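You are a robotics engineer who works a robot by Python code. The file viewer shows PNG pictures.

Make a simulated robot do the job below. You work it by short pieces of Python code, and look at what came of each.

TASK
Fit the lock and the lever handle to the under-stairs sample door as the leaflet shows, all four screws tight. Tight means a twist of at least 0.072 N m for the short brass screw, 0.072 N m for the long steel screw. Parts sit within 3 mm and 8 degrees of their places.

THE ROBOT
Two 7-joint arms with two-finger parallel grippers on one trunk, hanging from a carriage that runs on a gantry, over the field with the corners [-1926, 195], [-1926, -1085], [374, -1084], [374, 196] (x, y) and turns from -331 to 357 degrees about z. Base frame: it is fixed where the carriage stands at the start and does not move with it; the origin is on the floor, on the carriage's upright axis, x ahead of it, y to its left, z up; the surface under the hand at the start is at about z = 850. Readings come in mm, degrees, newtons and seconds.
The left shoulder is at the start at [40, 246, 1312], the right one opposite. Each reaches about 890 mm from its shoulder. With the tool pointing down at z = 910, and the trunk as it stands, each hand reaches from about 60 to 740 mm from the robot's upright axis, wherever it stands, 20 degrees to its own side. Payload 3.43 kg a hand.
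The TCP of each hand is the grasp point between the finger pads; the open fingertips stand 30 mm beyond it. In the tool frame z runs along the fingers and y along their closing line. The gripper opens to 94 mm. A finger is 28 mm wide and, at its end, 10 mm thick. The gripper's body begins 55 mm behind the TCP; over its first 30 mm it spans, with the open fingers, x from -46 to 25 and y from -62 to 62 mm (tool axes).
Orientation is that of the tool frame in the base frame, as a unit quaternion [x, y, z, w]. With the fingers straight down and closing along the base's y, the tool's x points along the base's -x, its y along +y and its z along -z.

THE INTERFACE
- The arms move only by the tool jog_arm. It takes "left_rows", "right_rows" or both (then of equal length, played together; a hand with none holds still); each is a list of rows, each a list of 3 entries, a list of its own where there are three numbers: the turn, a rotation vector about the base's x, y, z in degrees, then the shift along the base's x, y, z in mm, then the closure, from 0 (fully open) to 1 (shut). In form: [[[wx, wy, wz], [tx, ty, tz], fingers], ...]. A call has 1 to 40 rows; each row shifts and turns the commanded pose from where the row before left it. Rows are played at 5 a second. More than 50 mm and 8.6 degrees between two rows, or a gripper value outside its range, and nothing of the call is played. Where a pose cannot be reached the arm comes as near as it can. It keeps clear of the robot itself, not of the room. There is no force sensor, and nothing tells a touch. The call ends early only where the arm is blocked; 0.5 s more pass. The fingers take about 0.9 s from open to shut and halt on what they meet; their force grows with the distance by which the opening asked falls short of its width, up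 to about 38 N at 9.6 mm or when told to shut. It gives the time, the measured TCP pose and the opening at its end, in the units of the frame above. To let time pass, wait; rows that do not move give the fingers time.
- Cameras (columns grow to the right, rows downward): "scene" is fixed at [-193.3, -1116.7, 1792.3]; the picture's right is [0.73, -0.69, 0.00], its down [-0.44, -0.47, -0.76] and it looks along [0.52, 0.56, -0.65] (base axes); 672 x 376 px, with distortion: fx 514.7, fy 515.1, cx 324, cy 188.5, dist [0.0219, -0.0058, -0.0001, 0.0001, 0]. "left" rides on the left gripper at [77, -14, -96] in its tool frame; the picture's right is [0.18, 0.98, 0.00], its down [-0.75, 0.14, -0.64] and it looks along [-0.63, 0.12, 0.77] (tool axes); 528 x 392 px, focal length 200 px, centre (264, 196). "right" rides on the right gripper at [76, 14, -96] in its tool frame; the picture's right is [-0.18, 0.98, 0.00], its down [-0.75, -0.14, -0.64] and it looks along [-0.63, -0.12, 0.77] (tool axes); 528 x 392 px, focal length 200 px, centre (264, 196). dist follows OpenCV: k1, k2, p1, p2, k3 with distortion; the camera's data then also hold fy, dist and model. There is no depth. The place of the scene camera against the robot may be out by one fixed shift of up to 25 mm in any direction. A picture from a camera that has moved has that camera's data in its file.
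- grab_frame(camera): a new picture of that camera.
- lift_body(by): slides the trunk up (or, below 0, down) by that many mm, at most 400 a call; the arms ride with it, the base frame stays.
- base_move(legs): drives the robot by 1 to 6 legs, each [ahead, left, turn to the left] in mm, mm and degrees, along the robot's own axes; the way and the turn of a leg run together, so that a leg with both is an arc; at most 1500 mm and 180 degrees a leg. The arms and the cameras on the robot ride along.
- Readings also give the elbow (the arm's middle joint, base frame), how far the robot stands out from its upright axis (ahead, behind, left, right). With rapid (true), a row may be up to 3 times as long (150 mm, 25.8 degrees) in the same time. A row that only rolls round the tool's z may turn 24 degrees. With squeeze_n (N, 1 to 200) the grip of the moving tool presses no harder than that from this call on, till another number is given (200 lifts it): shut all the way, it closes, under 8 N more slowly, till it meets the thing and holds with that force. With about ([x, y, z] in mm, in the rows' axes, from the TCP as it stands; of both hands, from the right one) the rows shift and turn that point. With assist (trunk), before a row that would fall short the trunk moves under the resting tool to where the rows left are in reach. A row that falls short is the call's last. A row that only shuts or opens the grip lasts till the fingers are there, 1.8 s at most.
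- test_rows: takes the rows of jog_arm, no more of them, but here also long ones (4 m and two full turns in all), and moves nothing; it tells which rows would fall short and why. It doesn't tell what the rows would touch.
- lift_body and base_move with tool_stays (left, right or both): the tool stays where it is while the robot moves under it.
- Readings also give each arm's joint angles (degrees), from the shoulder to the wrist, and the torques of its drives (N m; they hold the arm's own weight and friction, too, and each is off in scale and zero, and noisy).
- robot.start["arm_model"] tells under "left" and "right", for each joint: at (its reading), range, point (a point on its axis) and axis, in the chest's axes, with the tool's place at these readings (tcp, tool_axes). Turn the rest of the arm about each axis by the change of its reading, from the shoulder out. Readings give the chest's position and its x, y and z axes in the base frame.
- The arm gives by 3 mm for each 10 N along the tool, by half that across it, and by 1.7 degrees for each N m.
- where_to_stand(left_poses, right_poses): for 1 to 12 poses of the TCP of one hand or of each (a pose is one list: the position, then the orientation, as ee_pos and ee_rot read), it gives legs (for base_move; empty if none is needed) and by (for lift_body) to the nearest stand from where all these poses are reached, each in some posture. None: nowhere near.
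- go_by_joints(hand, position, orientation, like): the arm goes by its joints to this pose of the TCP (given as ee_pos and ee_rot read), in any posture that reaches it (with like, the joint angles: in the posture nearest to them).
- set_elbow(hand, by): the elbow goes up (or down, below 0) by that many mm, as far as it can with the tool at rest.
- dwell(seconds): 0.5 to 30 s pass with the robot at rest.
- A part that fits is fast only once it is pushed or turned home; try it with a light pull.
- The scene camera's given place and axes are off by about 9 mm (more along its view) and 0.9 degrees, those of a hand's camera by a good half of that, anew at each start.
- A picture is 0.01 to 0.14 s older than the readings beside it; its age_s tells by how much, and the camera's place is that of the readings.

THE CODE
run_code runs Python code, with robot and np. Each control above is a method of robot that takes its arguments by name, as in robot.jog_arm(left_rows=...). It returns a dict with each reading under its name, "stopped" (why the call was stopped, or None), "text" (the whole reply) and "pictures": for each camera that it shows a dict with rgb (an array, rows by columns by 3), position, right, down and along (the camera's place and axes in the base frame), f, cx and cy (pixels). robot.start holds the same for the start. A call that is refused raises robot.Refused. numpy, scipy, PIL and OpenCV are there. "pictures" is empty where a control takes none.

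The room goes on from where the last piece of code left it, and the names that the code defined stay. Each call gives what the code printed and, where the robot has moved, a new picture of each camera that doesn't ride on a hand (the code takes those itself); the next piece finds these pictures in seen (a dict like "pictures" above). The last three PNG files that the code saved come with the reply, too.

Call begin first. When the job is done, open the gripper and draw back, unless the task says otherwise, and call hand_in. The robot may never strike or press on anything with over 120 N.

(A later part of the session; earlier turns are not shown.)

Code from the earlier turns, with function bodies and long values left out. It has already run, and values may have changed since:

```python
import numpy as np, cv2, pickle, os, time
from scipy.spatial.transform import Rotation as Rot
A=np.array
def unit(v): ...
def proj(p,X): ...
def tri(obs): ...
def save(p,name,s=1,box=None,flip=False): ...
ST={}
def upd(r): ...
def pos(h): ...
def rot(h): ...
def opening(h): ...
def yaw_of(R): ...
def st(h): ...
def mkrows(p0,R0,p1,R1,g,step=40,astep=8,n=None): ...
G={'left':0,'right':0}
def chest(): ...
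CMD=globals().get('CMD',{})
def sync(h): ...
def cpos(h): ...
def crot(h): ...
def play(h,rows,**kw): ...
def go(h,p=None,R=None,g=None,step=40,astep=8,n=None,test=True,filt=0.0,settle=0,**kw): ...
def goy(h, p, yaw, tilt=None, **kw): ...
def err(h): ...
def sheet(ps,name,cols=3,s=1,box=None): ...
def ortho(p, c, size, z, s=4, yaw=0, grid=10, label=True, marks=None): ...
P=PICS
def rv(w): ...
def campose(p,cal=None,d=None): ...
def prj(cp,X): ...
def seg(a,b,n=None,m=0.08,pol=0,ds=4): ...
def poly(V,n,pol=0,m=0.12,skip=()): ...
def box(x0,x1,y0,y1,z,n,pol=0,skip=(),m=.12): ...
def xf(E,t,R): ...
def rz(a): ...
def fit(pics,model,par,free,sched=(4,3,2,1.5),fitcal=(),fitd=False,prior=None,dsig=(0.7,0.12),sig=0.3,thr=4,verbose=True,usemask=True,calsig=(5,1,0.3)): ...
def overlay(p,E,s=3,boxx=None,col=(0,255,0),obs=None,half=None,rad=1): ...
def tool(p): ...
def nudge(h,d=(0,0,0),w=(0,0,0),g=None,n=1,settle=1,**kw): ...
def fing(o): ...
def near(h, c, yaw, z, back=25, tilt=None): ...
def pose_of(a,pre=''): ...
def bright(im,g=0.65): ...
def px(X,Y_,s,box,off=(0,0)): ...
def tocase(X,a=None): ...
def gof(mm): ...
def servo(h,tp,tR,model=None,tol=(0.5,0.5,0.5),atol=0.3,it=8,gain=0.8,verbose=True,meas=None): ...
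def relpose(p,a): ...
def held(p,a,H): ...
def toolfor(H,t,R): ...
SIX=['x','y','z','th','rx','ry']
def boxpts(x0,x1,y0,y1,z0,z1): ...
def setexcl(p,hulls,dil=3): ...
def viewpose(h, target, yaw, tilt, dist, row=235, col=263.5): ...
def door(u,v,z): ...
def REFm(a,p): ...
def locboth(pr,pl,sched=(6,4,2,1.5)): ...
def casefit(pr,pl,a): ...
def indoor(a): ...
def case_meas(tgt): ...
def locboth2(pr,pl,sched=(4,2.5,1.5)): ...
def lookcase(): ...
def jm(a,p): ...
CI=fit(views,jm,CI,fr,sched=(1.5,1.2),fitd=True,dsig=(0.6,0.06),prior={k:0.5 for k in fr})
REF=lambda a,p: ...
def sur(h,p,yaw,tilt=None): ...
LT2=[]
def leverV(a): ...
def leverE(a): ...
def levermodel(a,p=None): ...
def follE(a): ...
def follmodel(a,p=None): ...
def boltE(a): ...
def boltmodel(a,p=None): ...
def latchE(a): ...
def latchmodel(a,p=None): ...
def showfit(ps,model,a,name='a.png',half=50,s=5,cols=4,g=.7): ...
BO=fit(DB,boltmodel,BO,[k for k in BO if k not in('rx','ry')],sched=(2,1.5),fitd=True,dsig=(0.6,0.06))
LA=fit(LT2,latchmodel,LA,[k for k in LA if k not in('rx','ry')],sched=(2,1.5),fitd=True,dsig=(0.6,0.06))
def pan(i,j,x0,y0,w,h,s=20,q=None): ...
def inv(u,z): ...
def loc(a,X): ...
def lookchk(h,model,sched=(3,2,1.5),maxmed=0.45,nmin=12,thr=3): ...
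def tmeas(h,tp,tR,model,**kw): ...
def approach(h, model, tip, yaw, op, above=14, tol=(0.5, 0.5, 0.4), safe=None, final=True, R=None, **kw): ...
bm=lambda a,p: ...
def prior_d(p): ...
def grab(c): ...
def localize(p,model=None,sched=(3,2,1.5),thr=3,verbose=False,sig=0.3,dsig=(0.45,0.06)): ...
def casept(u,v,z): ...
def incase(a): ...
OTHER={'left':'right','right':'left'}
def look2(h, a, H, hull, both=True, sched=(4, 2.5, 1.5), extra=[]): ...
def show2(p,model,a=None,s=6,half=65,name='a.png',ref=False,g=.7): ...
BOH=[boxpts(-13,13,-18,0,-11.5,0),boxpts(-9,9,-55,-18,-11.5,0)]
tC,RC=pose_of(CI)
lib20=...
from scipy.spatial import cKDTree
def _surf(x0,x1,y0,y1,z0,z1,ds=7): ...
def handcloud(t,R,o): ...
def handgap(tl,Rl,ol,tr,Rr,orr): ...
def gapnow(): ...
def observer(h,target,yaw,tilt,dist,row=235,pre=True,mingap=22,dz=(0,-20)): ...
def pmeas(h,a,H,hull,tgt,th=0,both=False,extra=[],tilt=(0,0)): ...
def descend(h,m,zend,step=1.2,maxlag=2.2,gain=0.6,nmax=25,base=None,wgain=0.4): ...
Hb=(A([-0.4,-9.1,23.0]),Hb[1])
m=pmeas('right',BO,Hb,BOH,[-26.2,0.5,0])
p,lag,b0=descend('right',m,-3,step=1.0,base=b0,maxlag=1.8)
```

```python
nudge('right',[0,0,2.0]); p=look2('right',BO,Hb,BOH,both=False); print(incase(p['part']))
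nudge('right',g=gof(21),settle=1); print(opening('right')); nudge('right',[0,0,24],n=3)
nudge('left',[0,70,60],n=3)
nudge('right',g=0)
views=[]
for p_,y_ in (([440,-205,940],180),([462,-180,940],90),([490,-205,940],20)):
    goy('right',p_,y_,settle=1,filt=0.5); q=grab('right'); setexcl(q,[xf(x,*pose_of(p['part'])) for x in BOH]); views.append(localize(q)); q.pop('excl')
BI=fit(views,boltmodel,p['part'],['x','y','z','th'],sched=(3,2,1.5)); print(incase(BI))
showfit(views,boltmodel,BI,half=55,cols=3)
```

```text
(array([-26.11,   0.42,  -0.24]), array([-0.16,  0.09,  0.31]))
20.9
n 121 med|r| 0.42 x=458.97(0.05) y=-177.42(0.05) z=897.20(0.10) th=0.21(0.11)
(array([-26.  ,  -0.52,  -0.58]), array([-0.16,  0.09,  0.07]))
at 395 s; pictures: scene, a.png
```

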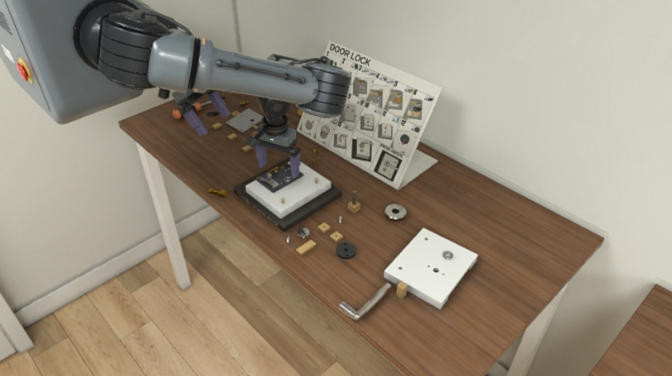

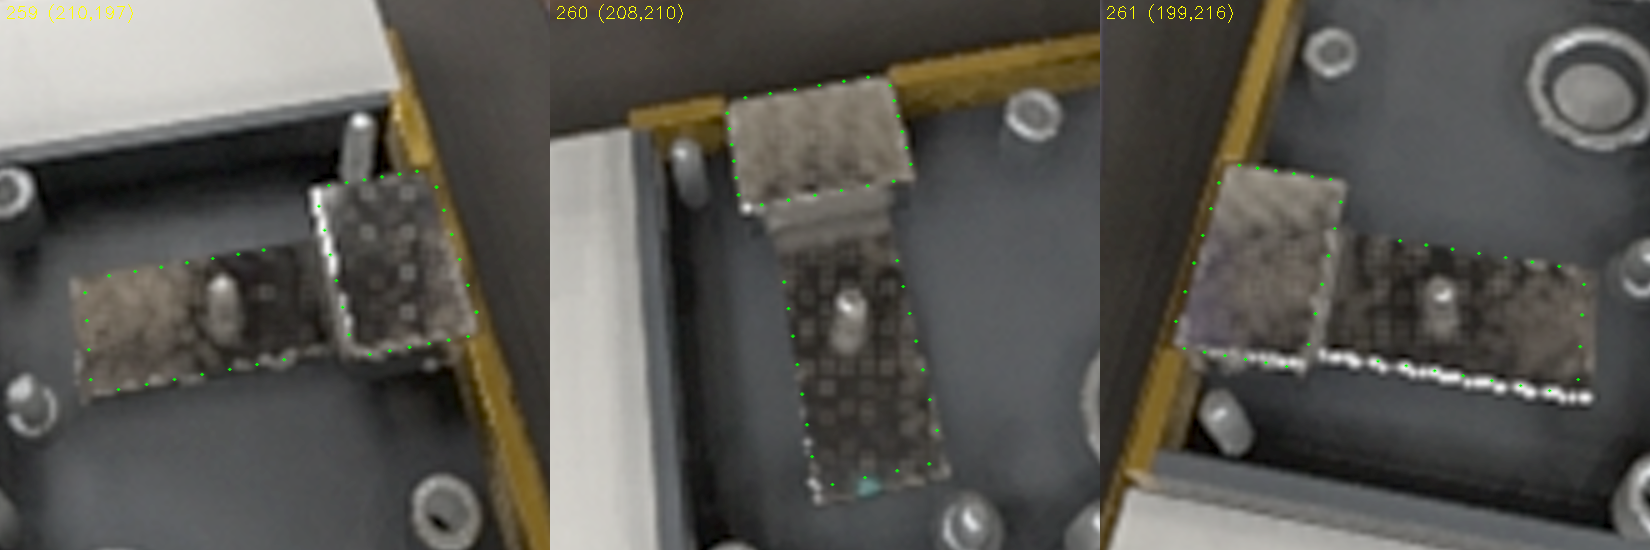

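```python
meta=[(259,(210,187),(0,0)),(260,(208,210),(550,0)),(261,(199,216),(1100,0))]
X,e=tri([(P[i],)+px(*q,5,b,o) for (i,b,o),q in zip(meta,[(222,287),(850,299),(1442,293)])]); STUMP=tocase(X,CI); print('stump',STUMP,e)
X,e=tri([(P[i],)+px(*q,5,b,o) for (i,b,o),q in zip(meta,[(25,385),(968,523)])]); print('pivot',tocase(X,CI),e)
def latchE(a):
    w=a['hw']/2; s=a['sw']/2; L=a['L']; tl=a['tl']; t0=a['t0'];t1=a['t1']
    return np.vstack([box(-w,w,0,a['hl'],0,4,m=.2),seg([-s,-2,a['sz']],[-s,-L+tl,a['sz']],7),seg([s,-L+tl,a['sz']],[s,-2,a['sz']],7),
        poly([[t0,-L+tl,a['sz']],[t0,-L,a['sz']],[t1,-L,a['sz']],[t1,-L+tl,a['sz']]],[2,4,2,1],skip=(3,),m=.25),seg([-s,-L+tl,a['sz']],[t0,-L+tl,a['sz']],2,m=.3),seg([w,a['nv'],a['nz']],[-w,a['nv'],a['nz']],4,m=.2)])
LA.update(t0=-9,t1=6,tl=5.3,z=861.4)
LA=fit(LT2,latchmodel,LA,['x','y','th','t0','t1','tl','L','sz','nz','nv'],sched=(2,1.5),fitd=True,dsig=(0.6,0.06))
lm=lambda a,p: latchmodel(LA)
goy('right',[400,-130,980],150); goy('right',[360,-120,960],290)
tip=loc(LA,[0,3,-7]); print(tip)
p=approach('right',lm,tip,LA['th']+90+360,23,tol=(0.7,0.7,0.9))
save(bright(overlay(p,latchmodel(LA),6,half=70)),'a.png'); print(opening('right')); st('right')
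```

```text
stump [-28.23 -35.7    7.12] [3.05, 3.89, 1.2]
pivot [-19.25 -63.13   7.76] [3.61, 4.26]
n 175 med|r| 0.17 x=349.45(0.32) y=-116.20(0.32) th=-151.81(0.13) t0=-9.09(0.11) t1=6.00(0.12) tl=6.06(0.12) L=34.11(0.12) sz=-2.79(0.20) nz=-9.41(0.45) nv=22.78(0.09)
[ 350.87 -118.85  854.4 ]
servo 2 e [-0.09 -0.21  0.18] w [0.22 0.19 0.35] (44, 0.14, [0.16, 0.18, 0.28]) id 264
servo 1 e [-0.02  0.06  0.32] w [-0.32 -0.15 -0.2 ] (43, 0.18, [0.15, 0.17, 0.27]) id 266
23.1
right pos [ 350.1 -119.2  883.5] yaw -61.6 z [-0.005, 0.003, -1.0] open 23.1 j [74.0, 8.0, -128.3, 107.7, -54.6, -26.5, -112.4] t 407.2
at 407 s; pictures: scene, a.png
```

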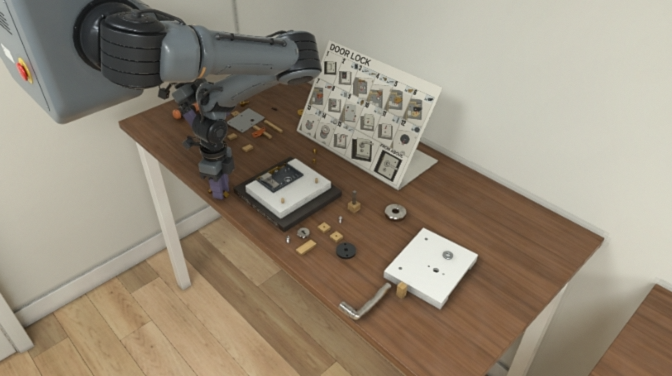

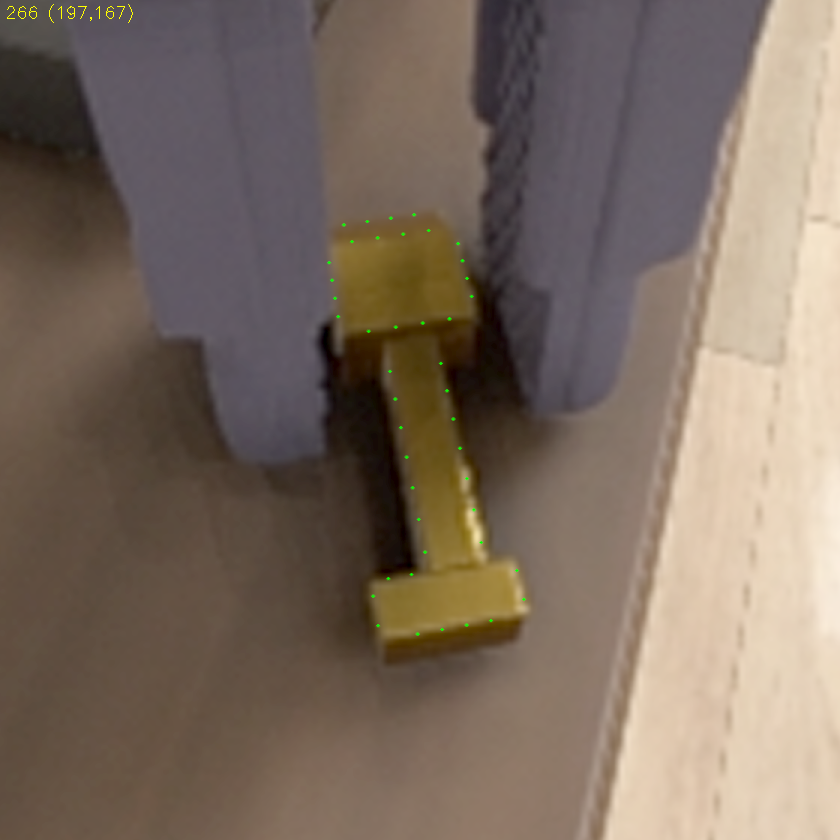

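```python
lib21=r'''
_ov=overlay
def overlay(p,E,s=3,boxx=None,col=(0,255,0),obs=None,half=None,rad=1):
    if boxx is None and half:
        uv=prj(campose(p),E[:,:3])[0] if p['cam']!='scene' else proj(p,E[:,:3])
        c=(uv.min(0)+uv.max(0))/2; hx,hy=(half,half) if np.isscalar(half) else half; boxx=(int(c[0]-hx),int(c[1]-hy),int(c[0]-hx)+2*hx,int(c[1]-hy)+2*hy)
    p['box']=(boxx or (0,0,528,392),s); return _ov(p,E,s,boxx,col,obs,None,rad)
def pxs(p,X,Y_):
    b,s=p['box']; W=int((b[2]-b[0])*s);Hh=int((b[3]-b[1])*s); return px(X%W,Y_%Hh,s,b)
def rz_(h): return tool(grab(h))[0]
def touch(h,step=0.8,maxn=12,lagmax=1.7,d=(0,0,-1)):
    d=unit(d); s=lambda:(rz_(h)-cpos(h))@(-d); off=[s()]; L=[]
    for k in range(maxn):
        nudge(h,d*step); t=rz_(h); o=(t-cpos(h))@(-d); lag=o-np.median(off); L.append((round(float(t@-d),2),round(float(lag),1),ST[h+'_joint torques'][0]))
        if lag<0.9: off.append(o)
        if lag>lagmax and len(L)>1 and L[-2][1]>0.5: break
    print('touch',L); return t,lag
'''
open('lib21.py','w').write(lib21); exec(lib21)
for q in [P[259],P[260],P[261]]: overlay(q,boltmodel(BI),5,half=55)
X,e=tri([(q,)+pxs(q,*u) for q,u in zip([P[259],P[260],P[261]],[(222,287),(850,299),(1442,293)])]); STUMP=tocase(X,CI); print('stump',STUMP,e)
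X,e=tri([(q,)+pxs(q,*u) for q,u in zip([P[259],P[260]],[(25,385),(968,523)])]); print('pivot',tocase(X,CI),e)
Hl=relpose(p,LA); z0=cpos('right')[2]
nudge('right',g=1,settle=2); print(opening('right'))
nudge('right',[0,0,25],n=2); nudge('right',[70,85,0],n=4); nudge('right',[0,0,-22],n=2)
t,lag=touch('right',maxn=8)
nudge('right',[0,0,lag-0.3]); p=grab('right'); LA2=held(p,LA,Hl); LA2.update(rx=0,ry=0,z=LA['z'])
nudge('right',g=gof(30),settle=1)
t,lag=touch('right',step=0.9,maxn=12,lagmax=2.2)
nudge('right',[0,0,lag+3])
p=grab('right'); LA2=fit([p],latchmodel,LA2,['x','y','th'])
save(bright(overlay(p,latchmodel(LA2),6,half=70)),'a.png')
```

```text
stump [-26.05 -35.02  -0.94] [0.07, 0.6, 0.68]
pivot [-17.13 -63.44  -1.62] [0.66, 0.76]
14.9
touch [(904.33, 0.7, 24.95), (904.31, 1.2, 24.91), (904.37, 2.0, 24.84)]
touch [(904.71, 0.8, 24.37), (904.69, 1.3, 24.71), (904.71, 2.2, 24.94), (904.68, 3.1, 24.65)]
n 14 med|r| 0.46 x=387.32(0.44) y=-62.33(0.16) th=-154.52(0.99)
at 416 s; pictures: scene, a.png
```

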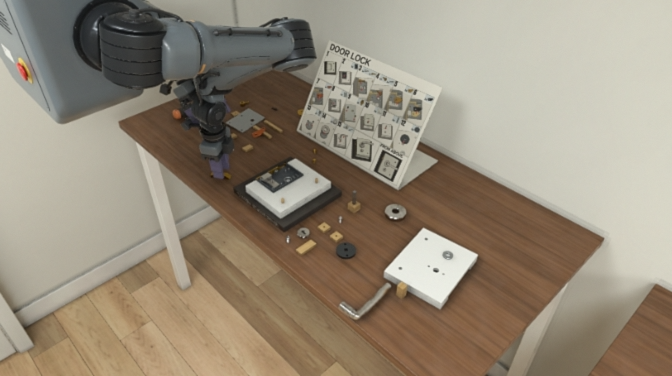

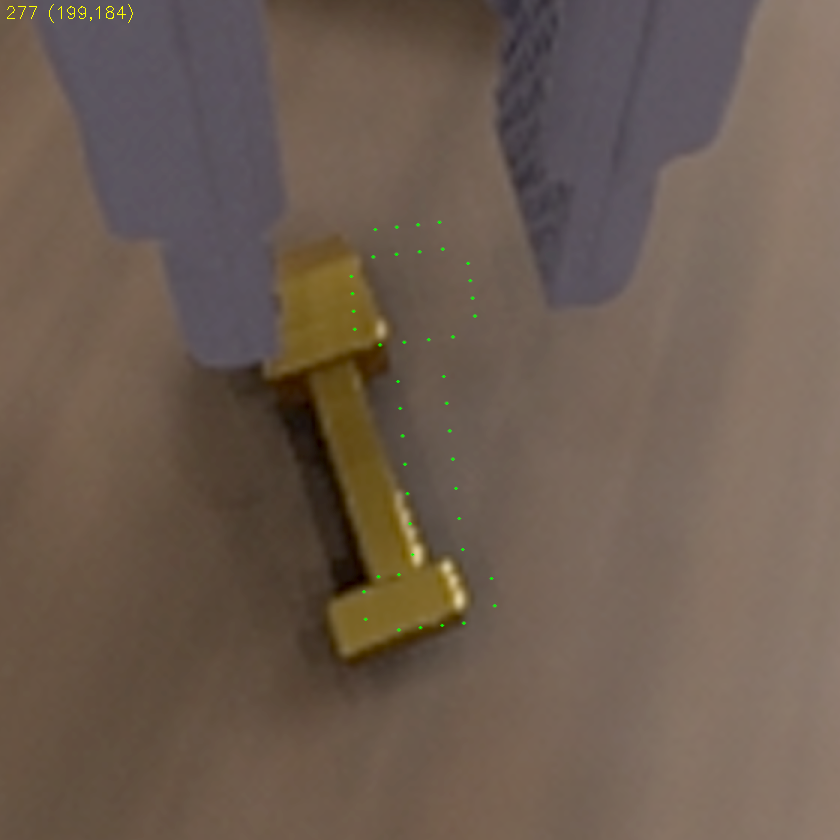

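```python
st('right');st('left'); print(cpos('right'),cpos('left'),gapnow()); print(ST['right_joint torques'],ST['left_joint torques'])
t=robot.test_rows(right_rows=[[[0,0,0],[0,0,-5],G['right']]]); print(t['text'])
r=upd(robot.dwell(seconds=0.5)); print(r['text'])
pl=grab('left'); save(pl,'a.png',2)
```

```text
right pos [388.5 -68.6 907.9] yaw -58.6 z [0.063, 0.068, -0.996] open 29.8 j [76.9, 4.2, -124.5, 104.4, -54.5, -25.2, -115.1] t 416.4
left pos [ 423.9   -0.4 1032.9] yaw -71.6 z [0.194, -0.527, -0.827] open 90.1 j [68.2, 52.2, -103.3, 131.1, -35.6, -28.3, 75.9] t 416.4
[419.4  -34.5  889.56] [ 415.02   -8.5  1029.26] 0.6395174053851984
[26.52, -4.62, 20.76, -6.35, 4.62, -1.81, 1.6] [1.68, -12.92, 4.19, 17.27, 2.59, 4.91, 1.05]
every row is in reach
time: 416.9
left_ee_pos: [423.9, -0.4, 1032.9]
left_ee_rot: [0.557, 0.777, -0.165, 0.243]
left_opening: 90.1
left_joint angles: [68.2, 52.3, -103.3, 131.1, -35.5, -28.2, 75.9]
left_joint torques: [2.33, -13.29, 4.43, 17.64, 2.53, 4.92, 1.08]
left_elbow: [355.7, 422.8, 1321.9]
right_ee_pos: [388.5, -68.7, 908.0]
right_ee_rot: [0.489, 0.871, 0.045, 0.011]
right_opening: 29.8
right_joint angles: [76.9, 4.2, -124.5, 104.4, -54.6, -25.2, -115.0]
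right_joint torques: [26.09, -4.17, 20.65, -5.99, 4.78, -1.91, 1.55]
right_elbow: [463.6, -319.0, 1317.8]
trunk travel left (down, up): [-728.0, 53.0]
robot x, y, heading: [94.5, -72.9, -0.3]
stands out: [439.0, 94.0, 568.0, 320.0]
chest position: [96.9, -69.8, 1414.2]
chest axes: [[1.0, -0.0078, 0.0], [0.0078, 1.0, 0.0], [0.0, 0.0, 1.0]]
at 417 s; pictures: scene, a.png
```

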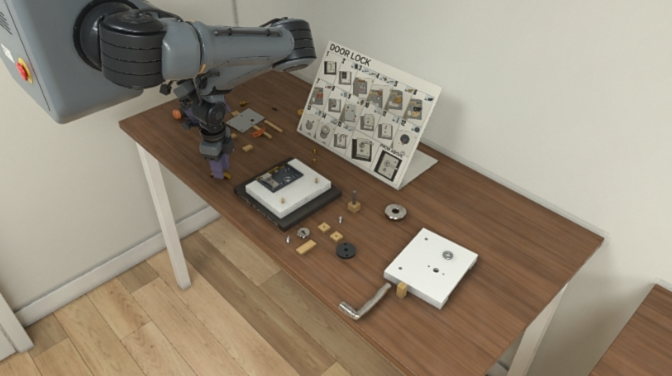

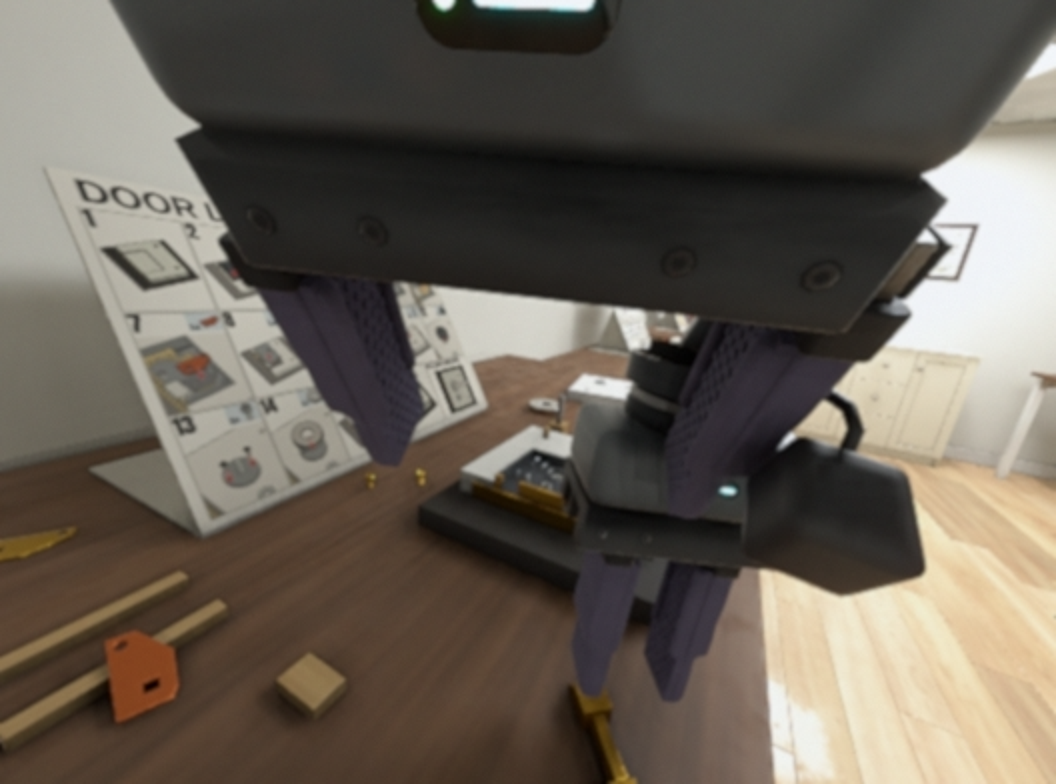

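```python
play('right',mkrows(cpos('right'),crot('right'),[378,-85,925],crot('right'),G['right'],n=4)+[[[0,0,0],[0,0,0],G['right']]]*2)
print(err('right'),err('left'),ST['right_joint torques'],ST['left_joint torques'],opening('left'))
play('left',mkrows(cpos('left'),crot('left'),[440,130,1080],crot('left'),0,n=5))
print(gapnow(),err('right'),err('left'),opening('left'))
```

```text
(array([-23. , -26.6,  22.6]), array([-0.16, -0.44,  0.21])) (array([-1.02, -0.8 ,  0.14]), array([0.05, 0.04, 0.15])) [15.49, -1.03, 6.69, 2.57, -0.06, 0.05, 0.05] [12.97, 0.49, 9.3, 5.86, 1.04, 0.02, 0.31] 93.8
106.10267947794514 (array([-23.2, -26.6,  22.3]), array([-0.  , -0.4 ,  0.21])) (array([-1. ,  1.2,  1.5]), array([-0.07, -0.19,  0.03])) 93.8
at 420 s; pictures: scene
```

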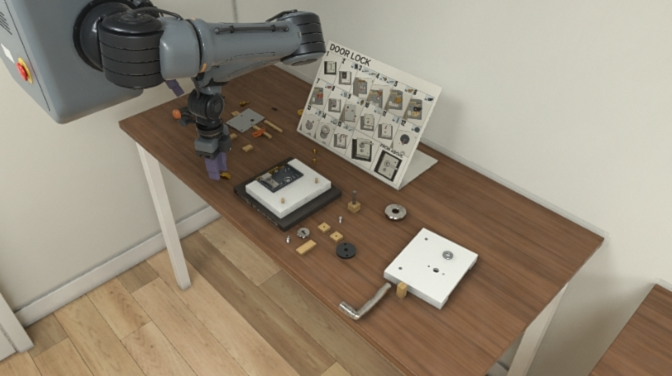

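```python
lib22=r'''
def segdist(Pts,a,b):
    d=b-a; s=np.clip((Pts-a)@d/(d@d),0,1); return np.linalg.norm(Pts-a-s[:,None]*d,axis=1).min()
def _coarse(t,R,o):
    B=[_surf(-14,14,s*o/2,s*(o/2+10),0,30,12) for s in(1,-1)]+[_surf(-15,15,s*o/2,s*(o/2+18),-55,3,12) for s in(1,-1)]+[_surf(-46,30,-68,68,-135,-50,14),_surf(-48,48,-48,48,-290,-135,16),_surf(30,105,-35,35,-135,-75,14)]
    return np.vstack(B)@R.T+t
def pathgap(h,rows):
    o=OTHER[h]; Ro=rot(o).as_matrix(); C=_coarse(pos(o),Ro,opening(o)); tr=cKDTree(C); el=A(ST[o+'_elbow']); wr=pos(o)-Ro[:,2]*265
    p,R=cpos(h),crot(h); out=[]
    def g(p,R,op):
        if np.linalg.norm(p-pos(o))>620: return 999
        M=R.as_matrix(); c=_coarse(p,M,op); return min(tr.query(c)[0].min(),segdist(c,el,wr)-55,segdist(C,A(ST[h+'_elbow']),p-M[:,2]*265)-55)
    out.append(g(p,R,opening(h))); acc=0
    for i,(w,t,gg) in enumerate(rows):
        p=p+A(t); R=Rot.from_rotvec(np.radians(w))*R; acc+=np.linalg.norm(t)+3*np.linalg.norm(w)
        if acc>15 or i==len(rows)-1: out.append(g(p,R,max(opening(h),94*(1-gg)))); acc=0
    return out
LAST={}
def play(h,rows,maxerr=7,mingap=14,**kw):
    gp=pathgap(h,rows)
    if min(gp[1:])<mingap and min(gp[1:])<gp[0]-0.5: raise RuntimeError('too near the other arm: %s'%np.round(gp))
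    r=None
    for i in range(0,len(rows),40):
        ch=rows[i:i+40]
        r=upd(robot.jog_arm(**{h+'_rows':ch},**kw)); LAST['r']=r
        for w,t,g in ch:
            CMD[h][0]=CMD[h][0]+A(t); CMD[h][1]=Rot.from_rotvec(np.radians(w))*CMD[h][1]; G[h]=g
        e=err(h)
        if r.get('stopped') or np.linalg.norm(e[0])>maxerr or np.linalg.norm(e[1])>4 or 'short' in r['text']:
            print(r['text']); 
            if r.get('stopped') or 'short' in r['text']: sync(h)
            raise RuntimeError('did not follow: %s %s'%e)
    return r
PARK={'left':A([330,300,-340.]),'right':A([330,-300,-340.])}
def park(h,yaw=None):
    c,C=chest(); t=c+C@PARK[h]; t[2]=max(t[2],1040); hd=ST['robot x, y, heading'][2]
    if cpos(h)[2]<990: go(h,[cpos(h)[0],cpos(h)[1],1000])
    goy(h,t,hd+({'left':-110,'right':110}[h] if yaw is None else yaw),filt=0.7)
'''
open('lib22.py','w').write(lib22); exec(lib22)
sync('right'); sync('left')
park('left'); print(gapnow())
goy('right',[400,-60,930],290,g=0)
LT3=[]
for yw,bk in [(290,25),(200,25),(110,25)]:
    LT3.append(near('right',(392,-58),yw,915,bk))
sheet([bright(ortho(q,(392,-58),(80,80),860,6)) for q in LT3],'a.png',3)
```

```text
204.44685538720063
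279 [400.6, -81.5, 915.0] 290 err [ 0.75 -0.35 -1.25] j [77, 5, -122, 101, -60, -19, -106] 1414.6
280 [368.5, -66.6, 915.0] 200 err [ 0.85 -0.25  0.15] j [67, 7, -111, 102, -71, -28, -15] 1414.7
281 [383.4, -34.5, 915.0] 110 err [0.4  0.3  0.55] j [66, 2, -109, 95, -72, -26, 73] 1416.8
at 430 s; pictures: scene, a.png
```

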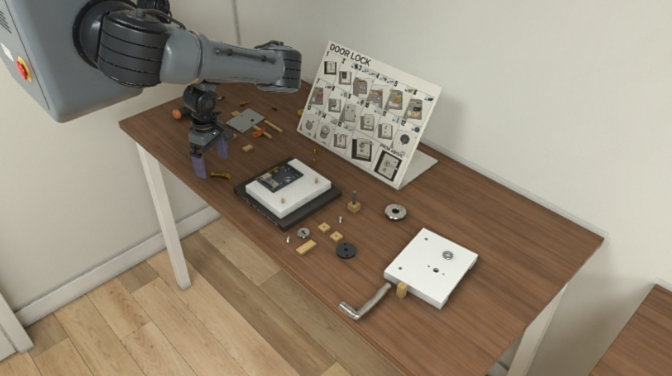

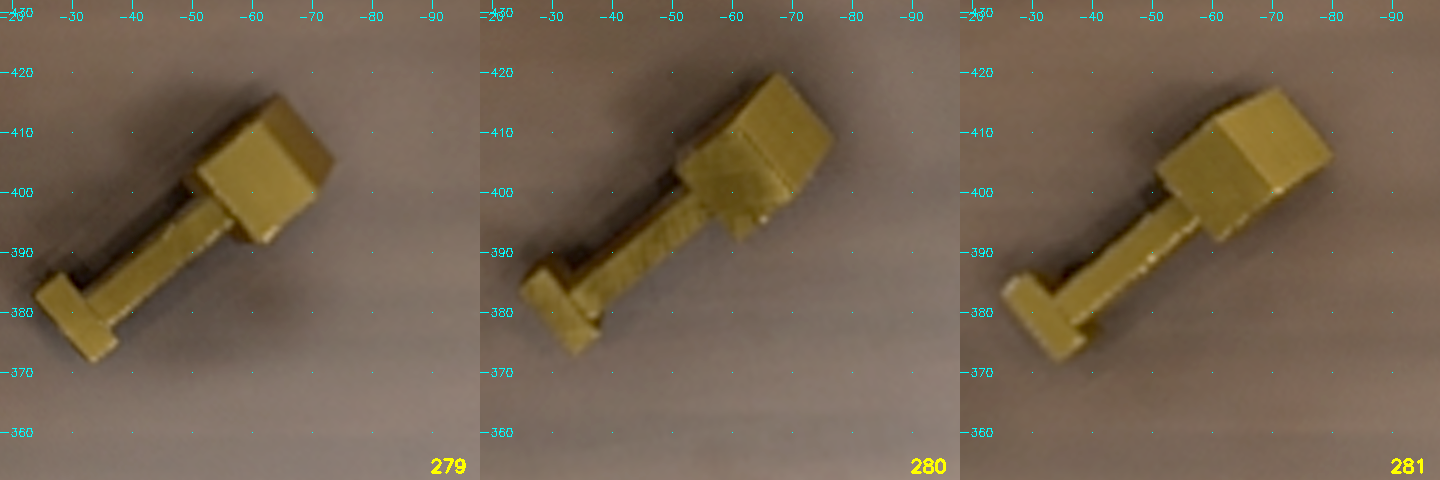

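```python
LA2=dict(LA,x=398,y=-56.5,th=-140)
LA2=fit(LT3,latchmodel,LA2,['x','y','th'],sched=(4,3,2,1.5),fitd=True,dsig=(0.45,0.06))
lm=lambda a,p: latchmodel(LA2)
tip=loc(LA2,[0,26.7,-8]); print(tip)
goy('right',[tip[0],tip[1],930],200)
p=approach('right',lm,tip,LA2['th']+90+360,23,tol=(0.4,0.4,0.9))
t,lag=touch('right',step=0.8,maxn=10,lagmax=1.8)
p=lookchk('right',lm); print(tool(p)[0],relpose(p,LA2)[0])
save(bright(overlay(p,latchmodel(LA2),6,half=70)),'a.png')
```

```text
n 132 med|r| 0.20 x=397.63(0.28) y=-56.07(0.28) th=-140.17(0.12)
[414.74 -76.57 853.4 ]
servo 5 e [ 0.13 -0.07 -0.65] w [-0.18  0.37  0.1 ] (44, 0.25, [0.15, 0.15, 0.25]) id 287
servo 3 e [0.25 0.26 0.33] w [ 0.32 -0.09 -0.12] (44, 0.31, [0.13, 0.14, 0.24]) id 291
touch [(882.38, 0.6, 16.78), (882.07, 0.8, 16.96), (880.83, 0.1, 17.27), (880.36, 0.4, 16.57), (879.66, 0.4, 16.61), (879.64, 1.0, 16.7), (879.64, 1.8, 16.56)]
[413.88 -76.54 879.87] [26.15  0.64 18.43]
at 446 s; pictures: scene, a.png
```

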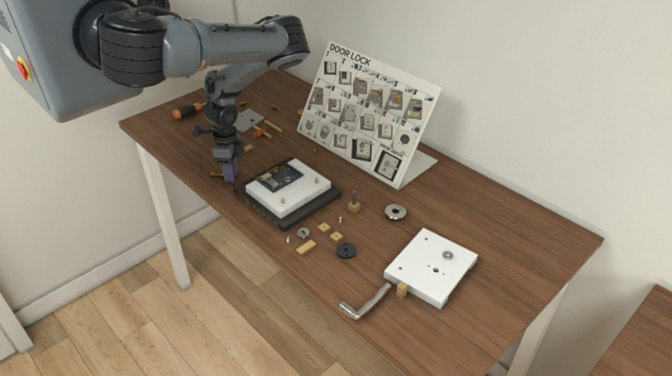

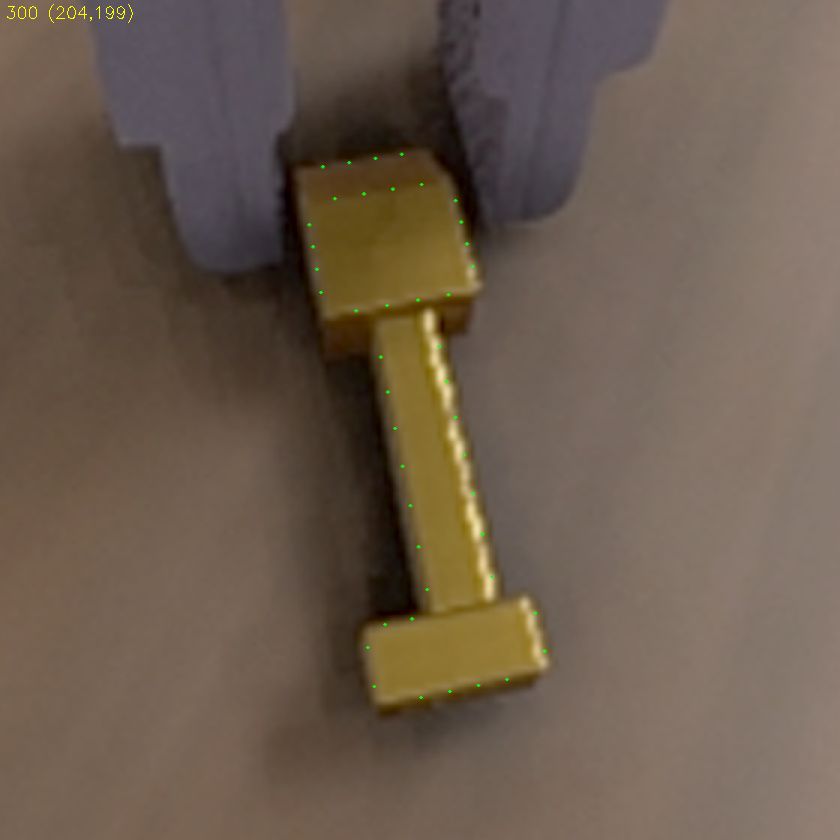

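```python
nudge('right',[0.5,0,2.6]); p=lookchk('right',lm); Hl=relpose(p,LA2); print(Hl[0])
nudge('right',g=1,settle=2); print(opening('right'))
nudge('right',[0,0,20],n=2)
p=grab('right'); a=fit([p],latchmodel,held(p,LA2,Hl),SIX,sched=(3,2,1.2),prior={'z':0.5,'rx':2,'ry':2}); H2=relpose(p,a); print(H2[0],np.degrees(Rot.from_matrix(H2[1]@Hl[1].T).as_rotvec()))
save(bright(overlay(p,latchmodel(a),6,half=70)),'a.png')
```

```text
[25.91  0.61 19.69]
14.9
n 43 med|r| 0.20 x=398.35(0.07) y=-57.75(0.10) z=880.91(0.29) th=-140.73(0.18) rx=-0.06(0.94) ry=-0.30(1.06)
[26.03 -0.21 20.02] [-0.24 -0.25  0.54]
at 449 s; pictures: scene, a.png
```

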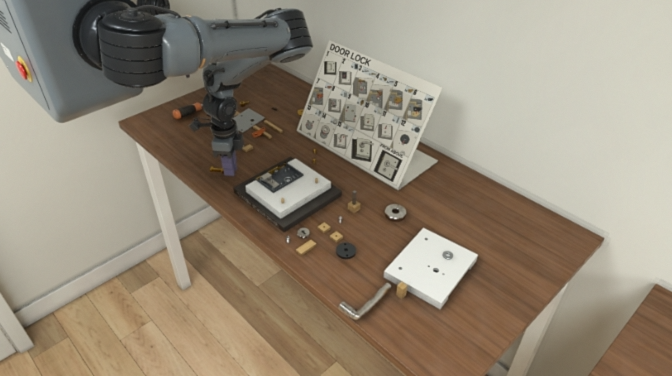

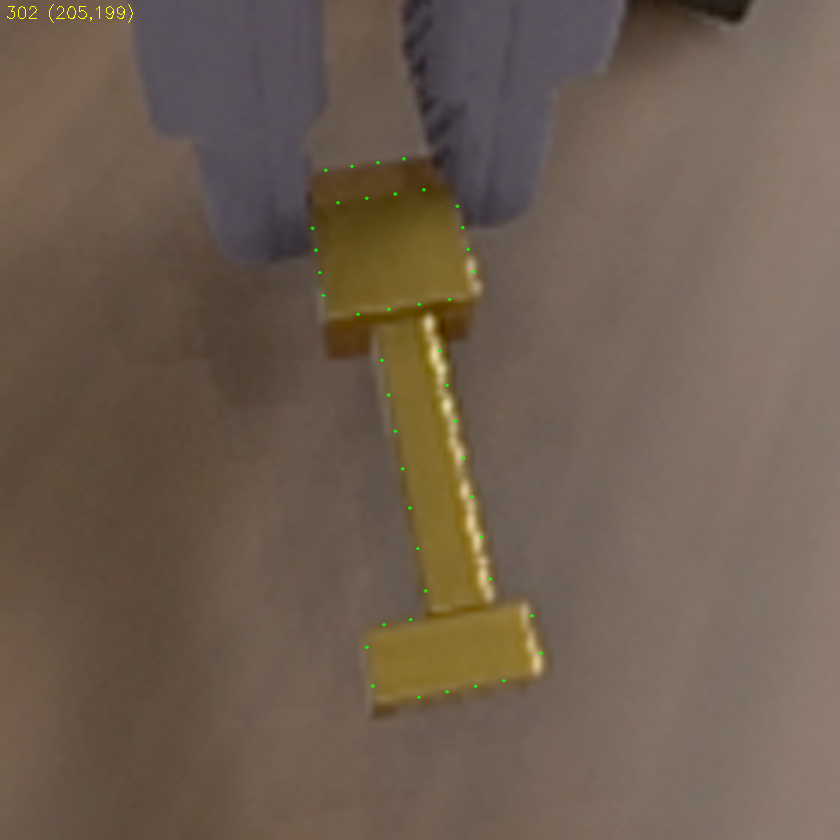

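```python
Hl=H2
LAH=[boxpts(-8,8,0,23,-11.5,0),boxpts(-3,3,-34,0,-11.5,-2.5),boxpts(-9,6,-34,-28,-11.5,-2.5)]
BOIN=[xf(x,*pose_of(BI)) for x in BOH]
tp,tR=toolfor(Hl,casept(38,-9.8,17),RC); print(tp,yaw_of(tR))
go('right',[cpos('right')[0],cpos('right')[1],960])
goy('right',tp+[0,0,25],yaw_of(tR),filt=0.6); go('right',tp,tR,settle=1,filt=0.5)
m=pmeas('right',LA2,Hl,LAH,[38,-9.8,12.8],extra=BOIN)
p,e,w=servo('right',None,None,meas=m,tol=(0.3,0.6,1.0),atol=0.4,it=10)
show2(p,latchmodel,ref=True,name='b.png')
p,lag,b0=descend('right',m,3,step=1.0)
show2(p,latchmodel)
```

```text
[ 522.36 -160.48  934.71] 90.73250822061685
servo 3 e [-0.12  0.32  0.48] w [ 0.26 -0.03 -0.03] (178, 0.15, [0.1, 0.13, 0.06]) id 306
0 308 at [ 38.33 -10.45  12.15] w [-0.12  0.41 -0.02] lag 0.7 [19.16  8.31  1.85 -0.14]
1 309 at [ 37.24 -10.35  11.41] w [-0.04  0.3  -0.01] lag 0.6 [19.05  7.55  0.91  0.02]
2 310 at [38.07 -9.25  9.03] w [ 0.01  0.12 -0.06] lag -1.1 [19.24  8.19  1.38 -0.11]
3 311 at [37.59 -9.89  8.91] w [ 0.    0.22 -0.06] lag 0.1 [19.32  8.    1.61 -0.28]
4 312 at [37.6  -9.94  7.67] w [ 0.08  0.16 -0.02] lag -0.2 [19.31  7.95  1.71 -0.05]
5 313 at [38.02 -9.5   7.44] w [ 0.04  0.19 -0.05] lag 0.6 [19.2   8.06  2.01 -0.03]
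6 314 at [37.99 -9.34  6.31] w [ 0.1  -0.36  0.  ] lag 0.4 [20.14  8.08  1.93 -0.11]
7 315 at [38.09 -9.45  5.21] w [ 0.11 -0.36  0.01] lag 0.2 [19.38  8.09  1.96 -0.11]
8 316 at [38.02 -9.36  4.06] w [-0.09 -0.36 -0.02] lag -0.1 [19.69  7.99  1.93 -0.09]
9 317 at [37.88 -9.99  2.24] w [-0.03  0.18 -0.03] lag -0.9 [19.28  8.15  1.67 -0.04]
at 465 s; pictures: scene, b.png, a.png
```

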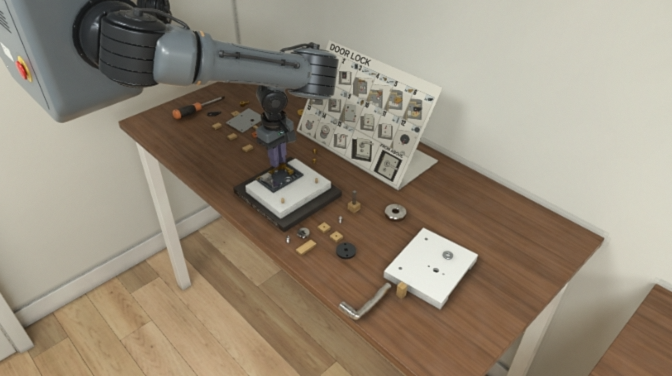

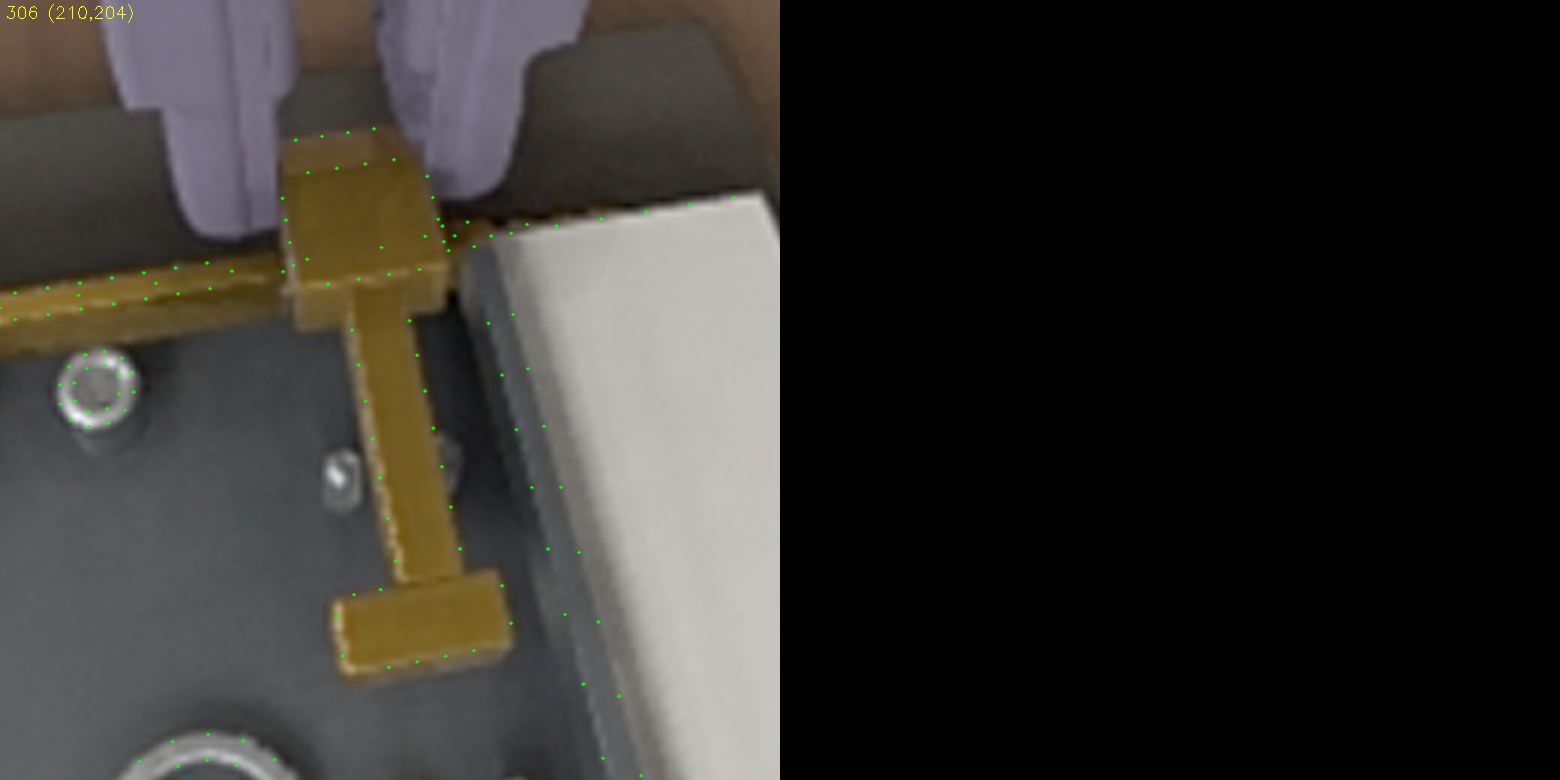

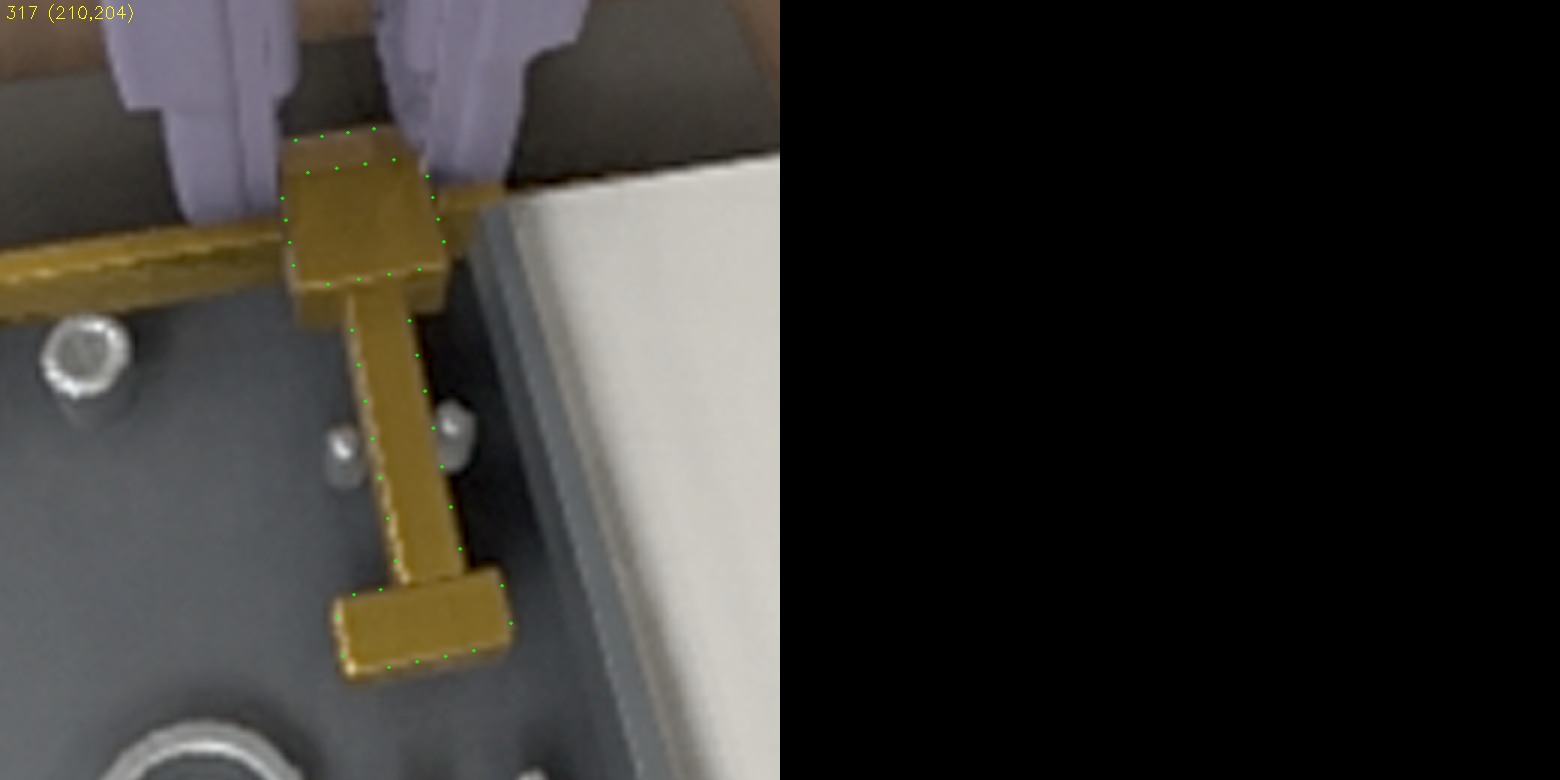

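```python
m=pmeas('right',LA2,Hl,LAH,[38,-10.6,0],extra=BOIN)
p,lag,b0=descend('right',m,-3,step=0.9,base=b0,maxlag=1.5)
nudge('right',[0,0,lag-0.3]); nudge('right',g=gof(21),settle=1)
LI=p['part']
nudge('right',[0,3,0.3])
p=look2('right',LA2,Hl,LAH,both=False,extra=BOIN+[xf(x,*pose_of(LI)) for x in LAH]); p.pop('excl')
LI=fit([p],latchmodel,dict(LI,rx=0,ry=0,z=casept(0,0,-0.55)[2]),['x','y','th'],sched=(2,1.5)); print(incase(LI)); Hl=relpose(p,LI); print(Hl[0])
show2(p,latchmodel,LI)
```

```text
0 319 at [37.76 -9.98  2.2 ] w [-0.03  0.16 -0.04] lag 0.0 [19.71  8.02  1.72 -0.14]
1 320 at [ 37.79 -11.79   1.03] w [ 0.01  0.15 -0.02] lag -0.2 [19.37  7.99  1.75 -0.05]
2 321 at [ 37.75 -11.4    1.03] w [-0.01  0.18 -0.04] lag 0.7 [19.66  8.09  1.67 -0.12]
3 322 at [37.62 -9.7  -0.14] w [ 0.03  0.22 -0.03] lag 0.4 [19.53  8.05  1.87 -0.08]
4 323 at [ 38.58 -10.58  -0.47] w [ 0.   -0.43 -0.01] lag 1.0 [20.3   7.75  1.3  -0.08]
5 324 at [ 38.67 -10.76  -0.59] w [ 0.2  -0.27 -0.02] lag 1.8 [18.57  6.76  0.77  0.06]
n 42 med|r| 0.27 x=523.26(0.06) y=-188.18(0.05) th=0.66(0.17)
(array([ 38.26, -11.43,  -0.53]), array([ 0.  , -0.03,  0.52]))
[28.27 -0.04 19.59]
at 470 s; pictures: scene, a.png
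```

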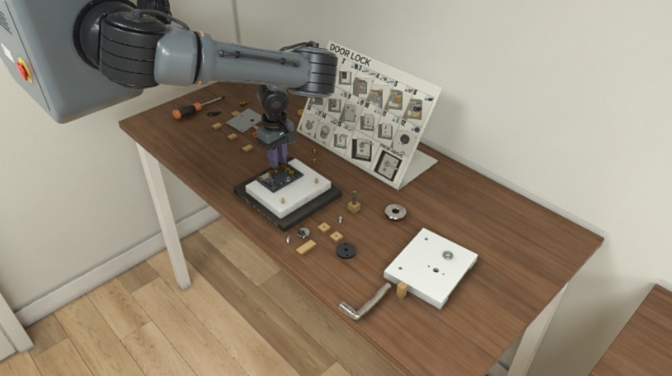

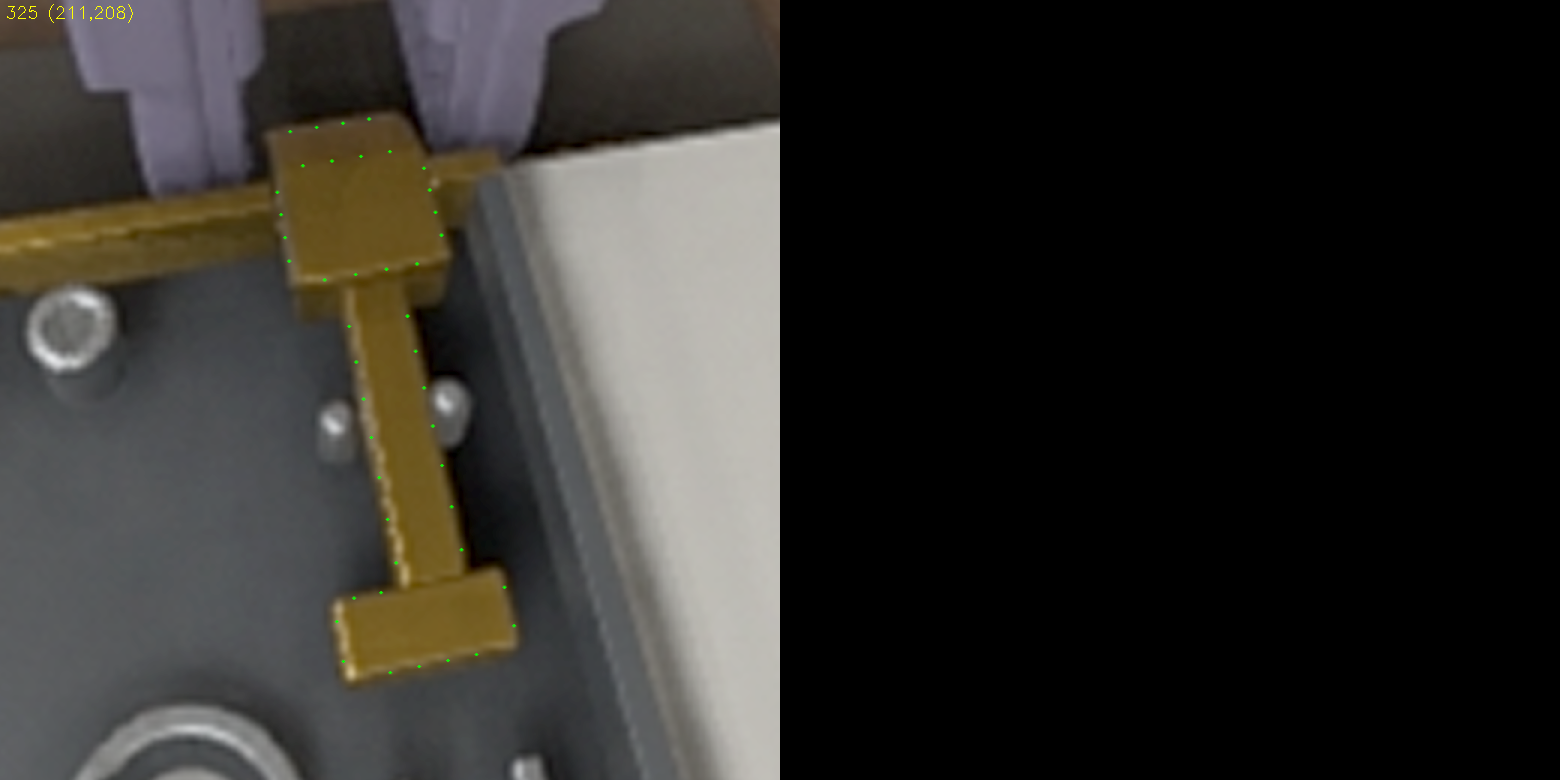

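```python
nudge('right',g=1,settle=1)
def latchnow():
    p=look2('right',LA2,Hl,LAH,both=False,extra=BOIN); p.pop('excl')
    a=fit([p],latchmodel,dict(p['part'],rx=0,ry=0,z=casept(0,0,-0.55)[2]),['x','y','th'],sched=(2,1.5),verbose=False); return p,a
for k in range(6):
    p,LI=latchnow(); t,w=incase(LI); print(t,w,incase(p['part'])[0])
    if abs(t[1]+12.3)<0.4: break
    nudge('right',[0.5*(38-t[0]),0.7*(-12.3-t[1]),0])
nudge('right',g=gof(22),settle=1); nudge('right',[0,1.5,0]); nudge('right',[0,0,22],n=2)
q=grab('right'); setexcl(q,BOIN+[xf(x,*pose_of(LI)) for x in LAH]); localize(q); q.pop('excl')
LI=fit([q],latchmodel,LI,['x','y','th'],sched=(2,1.5)); print(incase(LI)); show2(q,latchmodel,LI)
```

```text
[ 38.41 -11.49  -0.53] [ 0.   -0.03  0.43] [ 38.22 -11.42  -0.63]
[ 38.   -11.27  -0.53] [ 0.   -0.03  1.26] [ 38.06 -11.36   0.18]
[ 38.14 -11.32  -0.53] [ 0.   -0.03  1.16] [ 38.16 -11.43   0.22]
[ 37.59 -12.1   -0.53] [ 0.   -0.03  0.93] [ 37.48 -12.18   0.15]
n 40 med|r| 0.27 x=522.55(0.07) y=-188.81(0.06) th=0.80(0.20)
(array([ 37.55, -12.06,  -0.53]), array([ 0.  , -0.03,  0.66]))
at 475 s; pictures: scene, a.png
```

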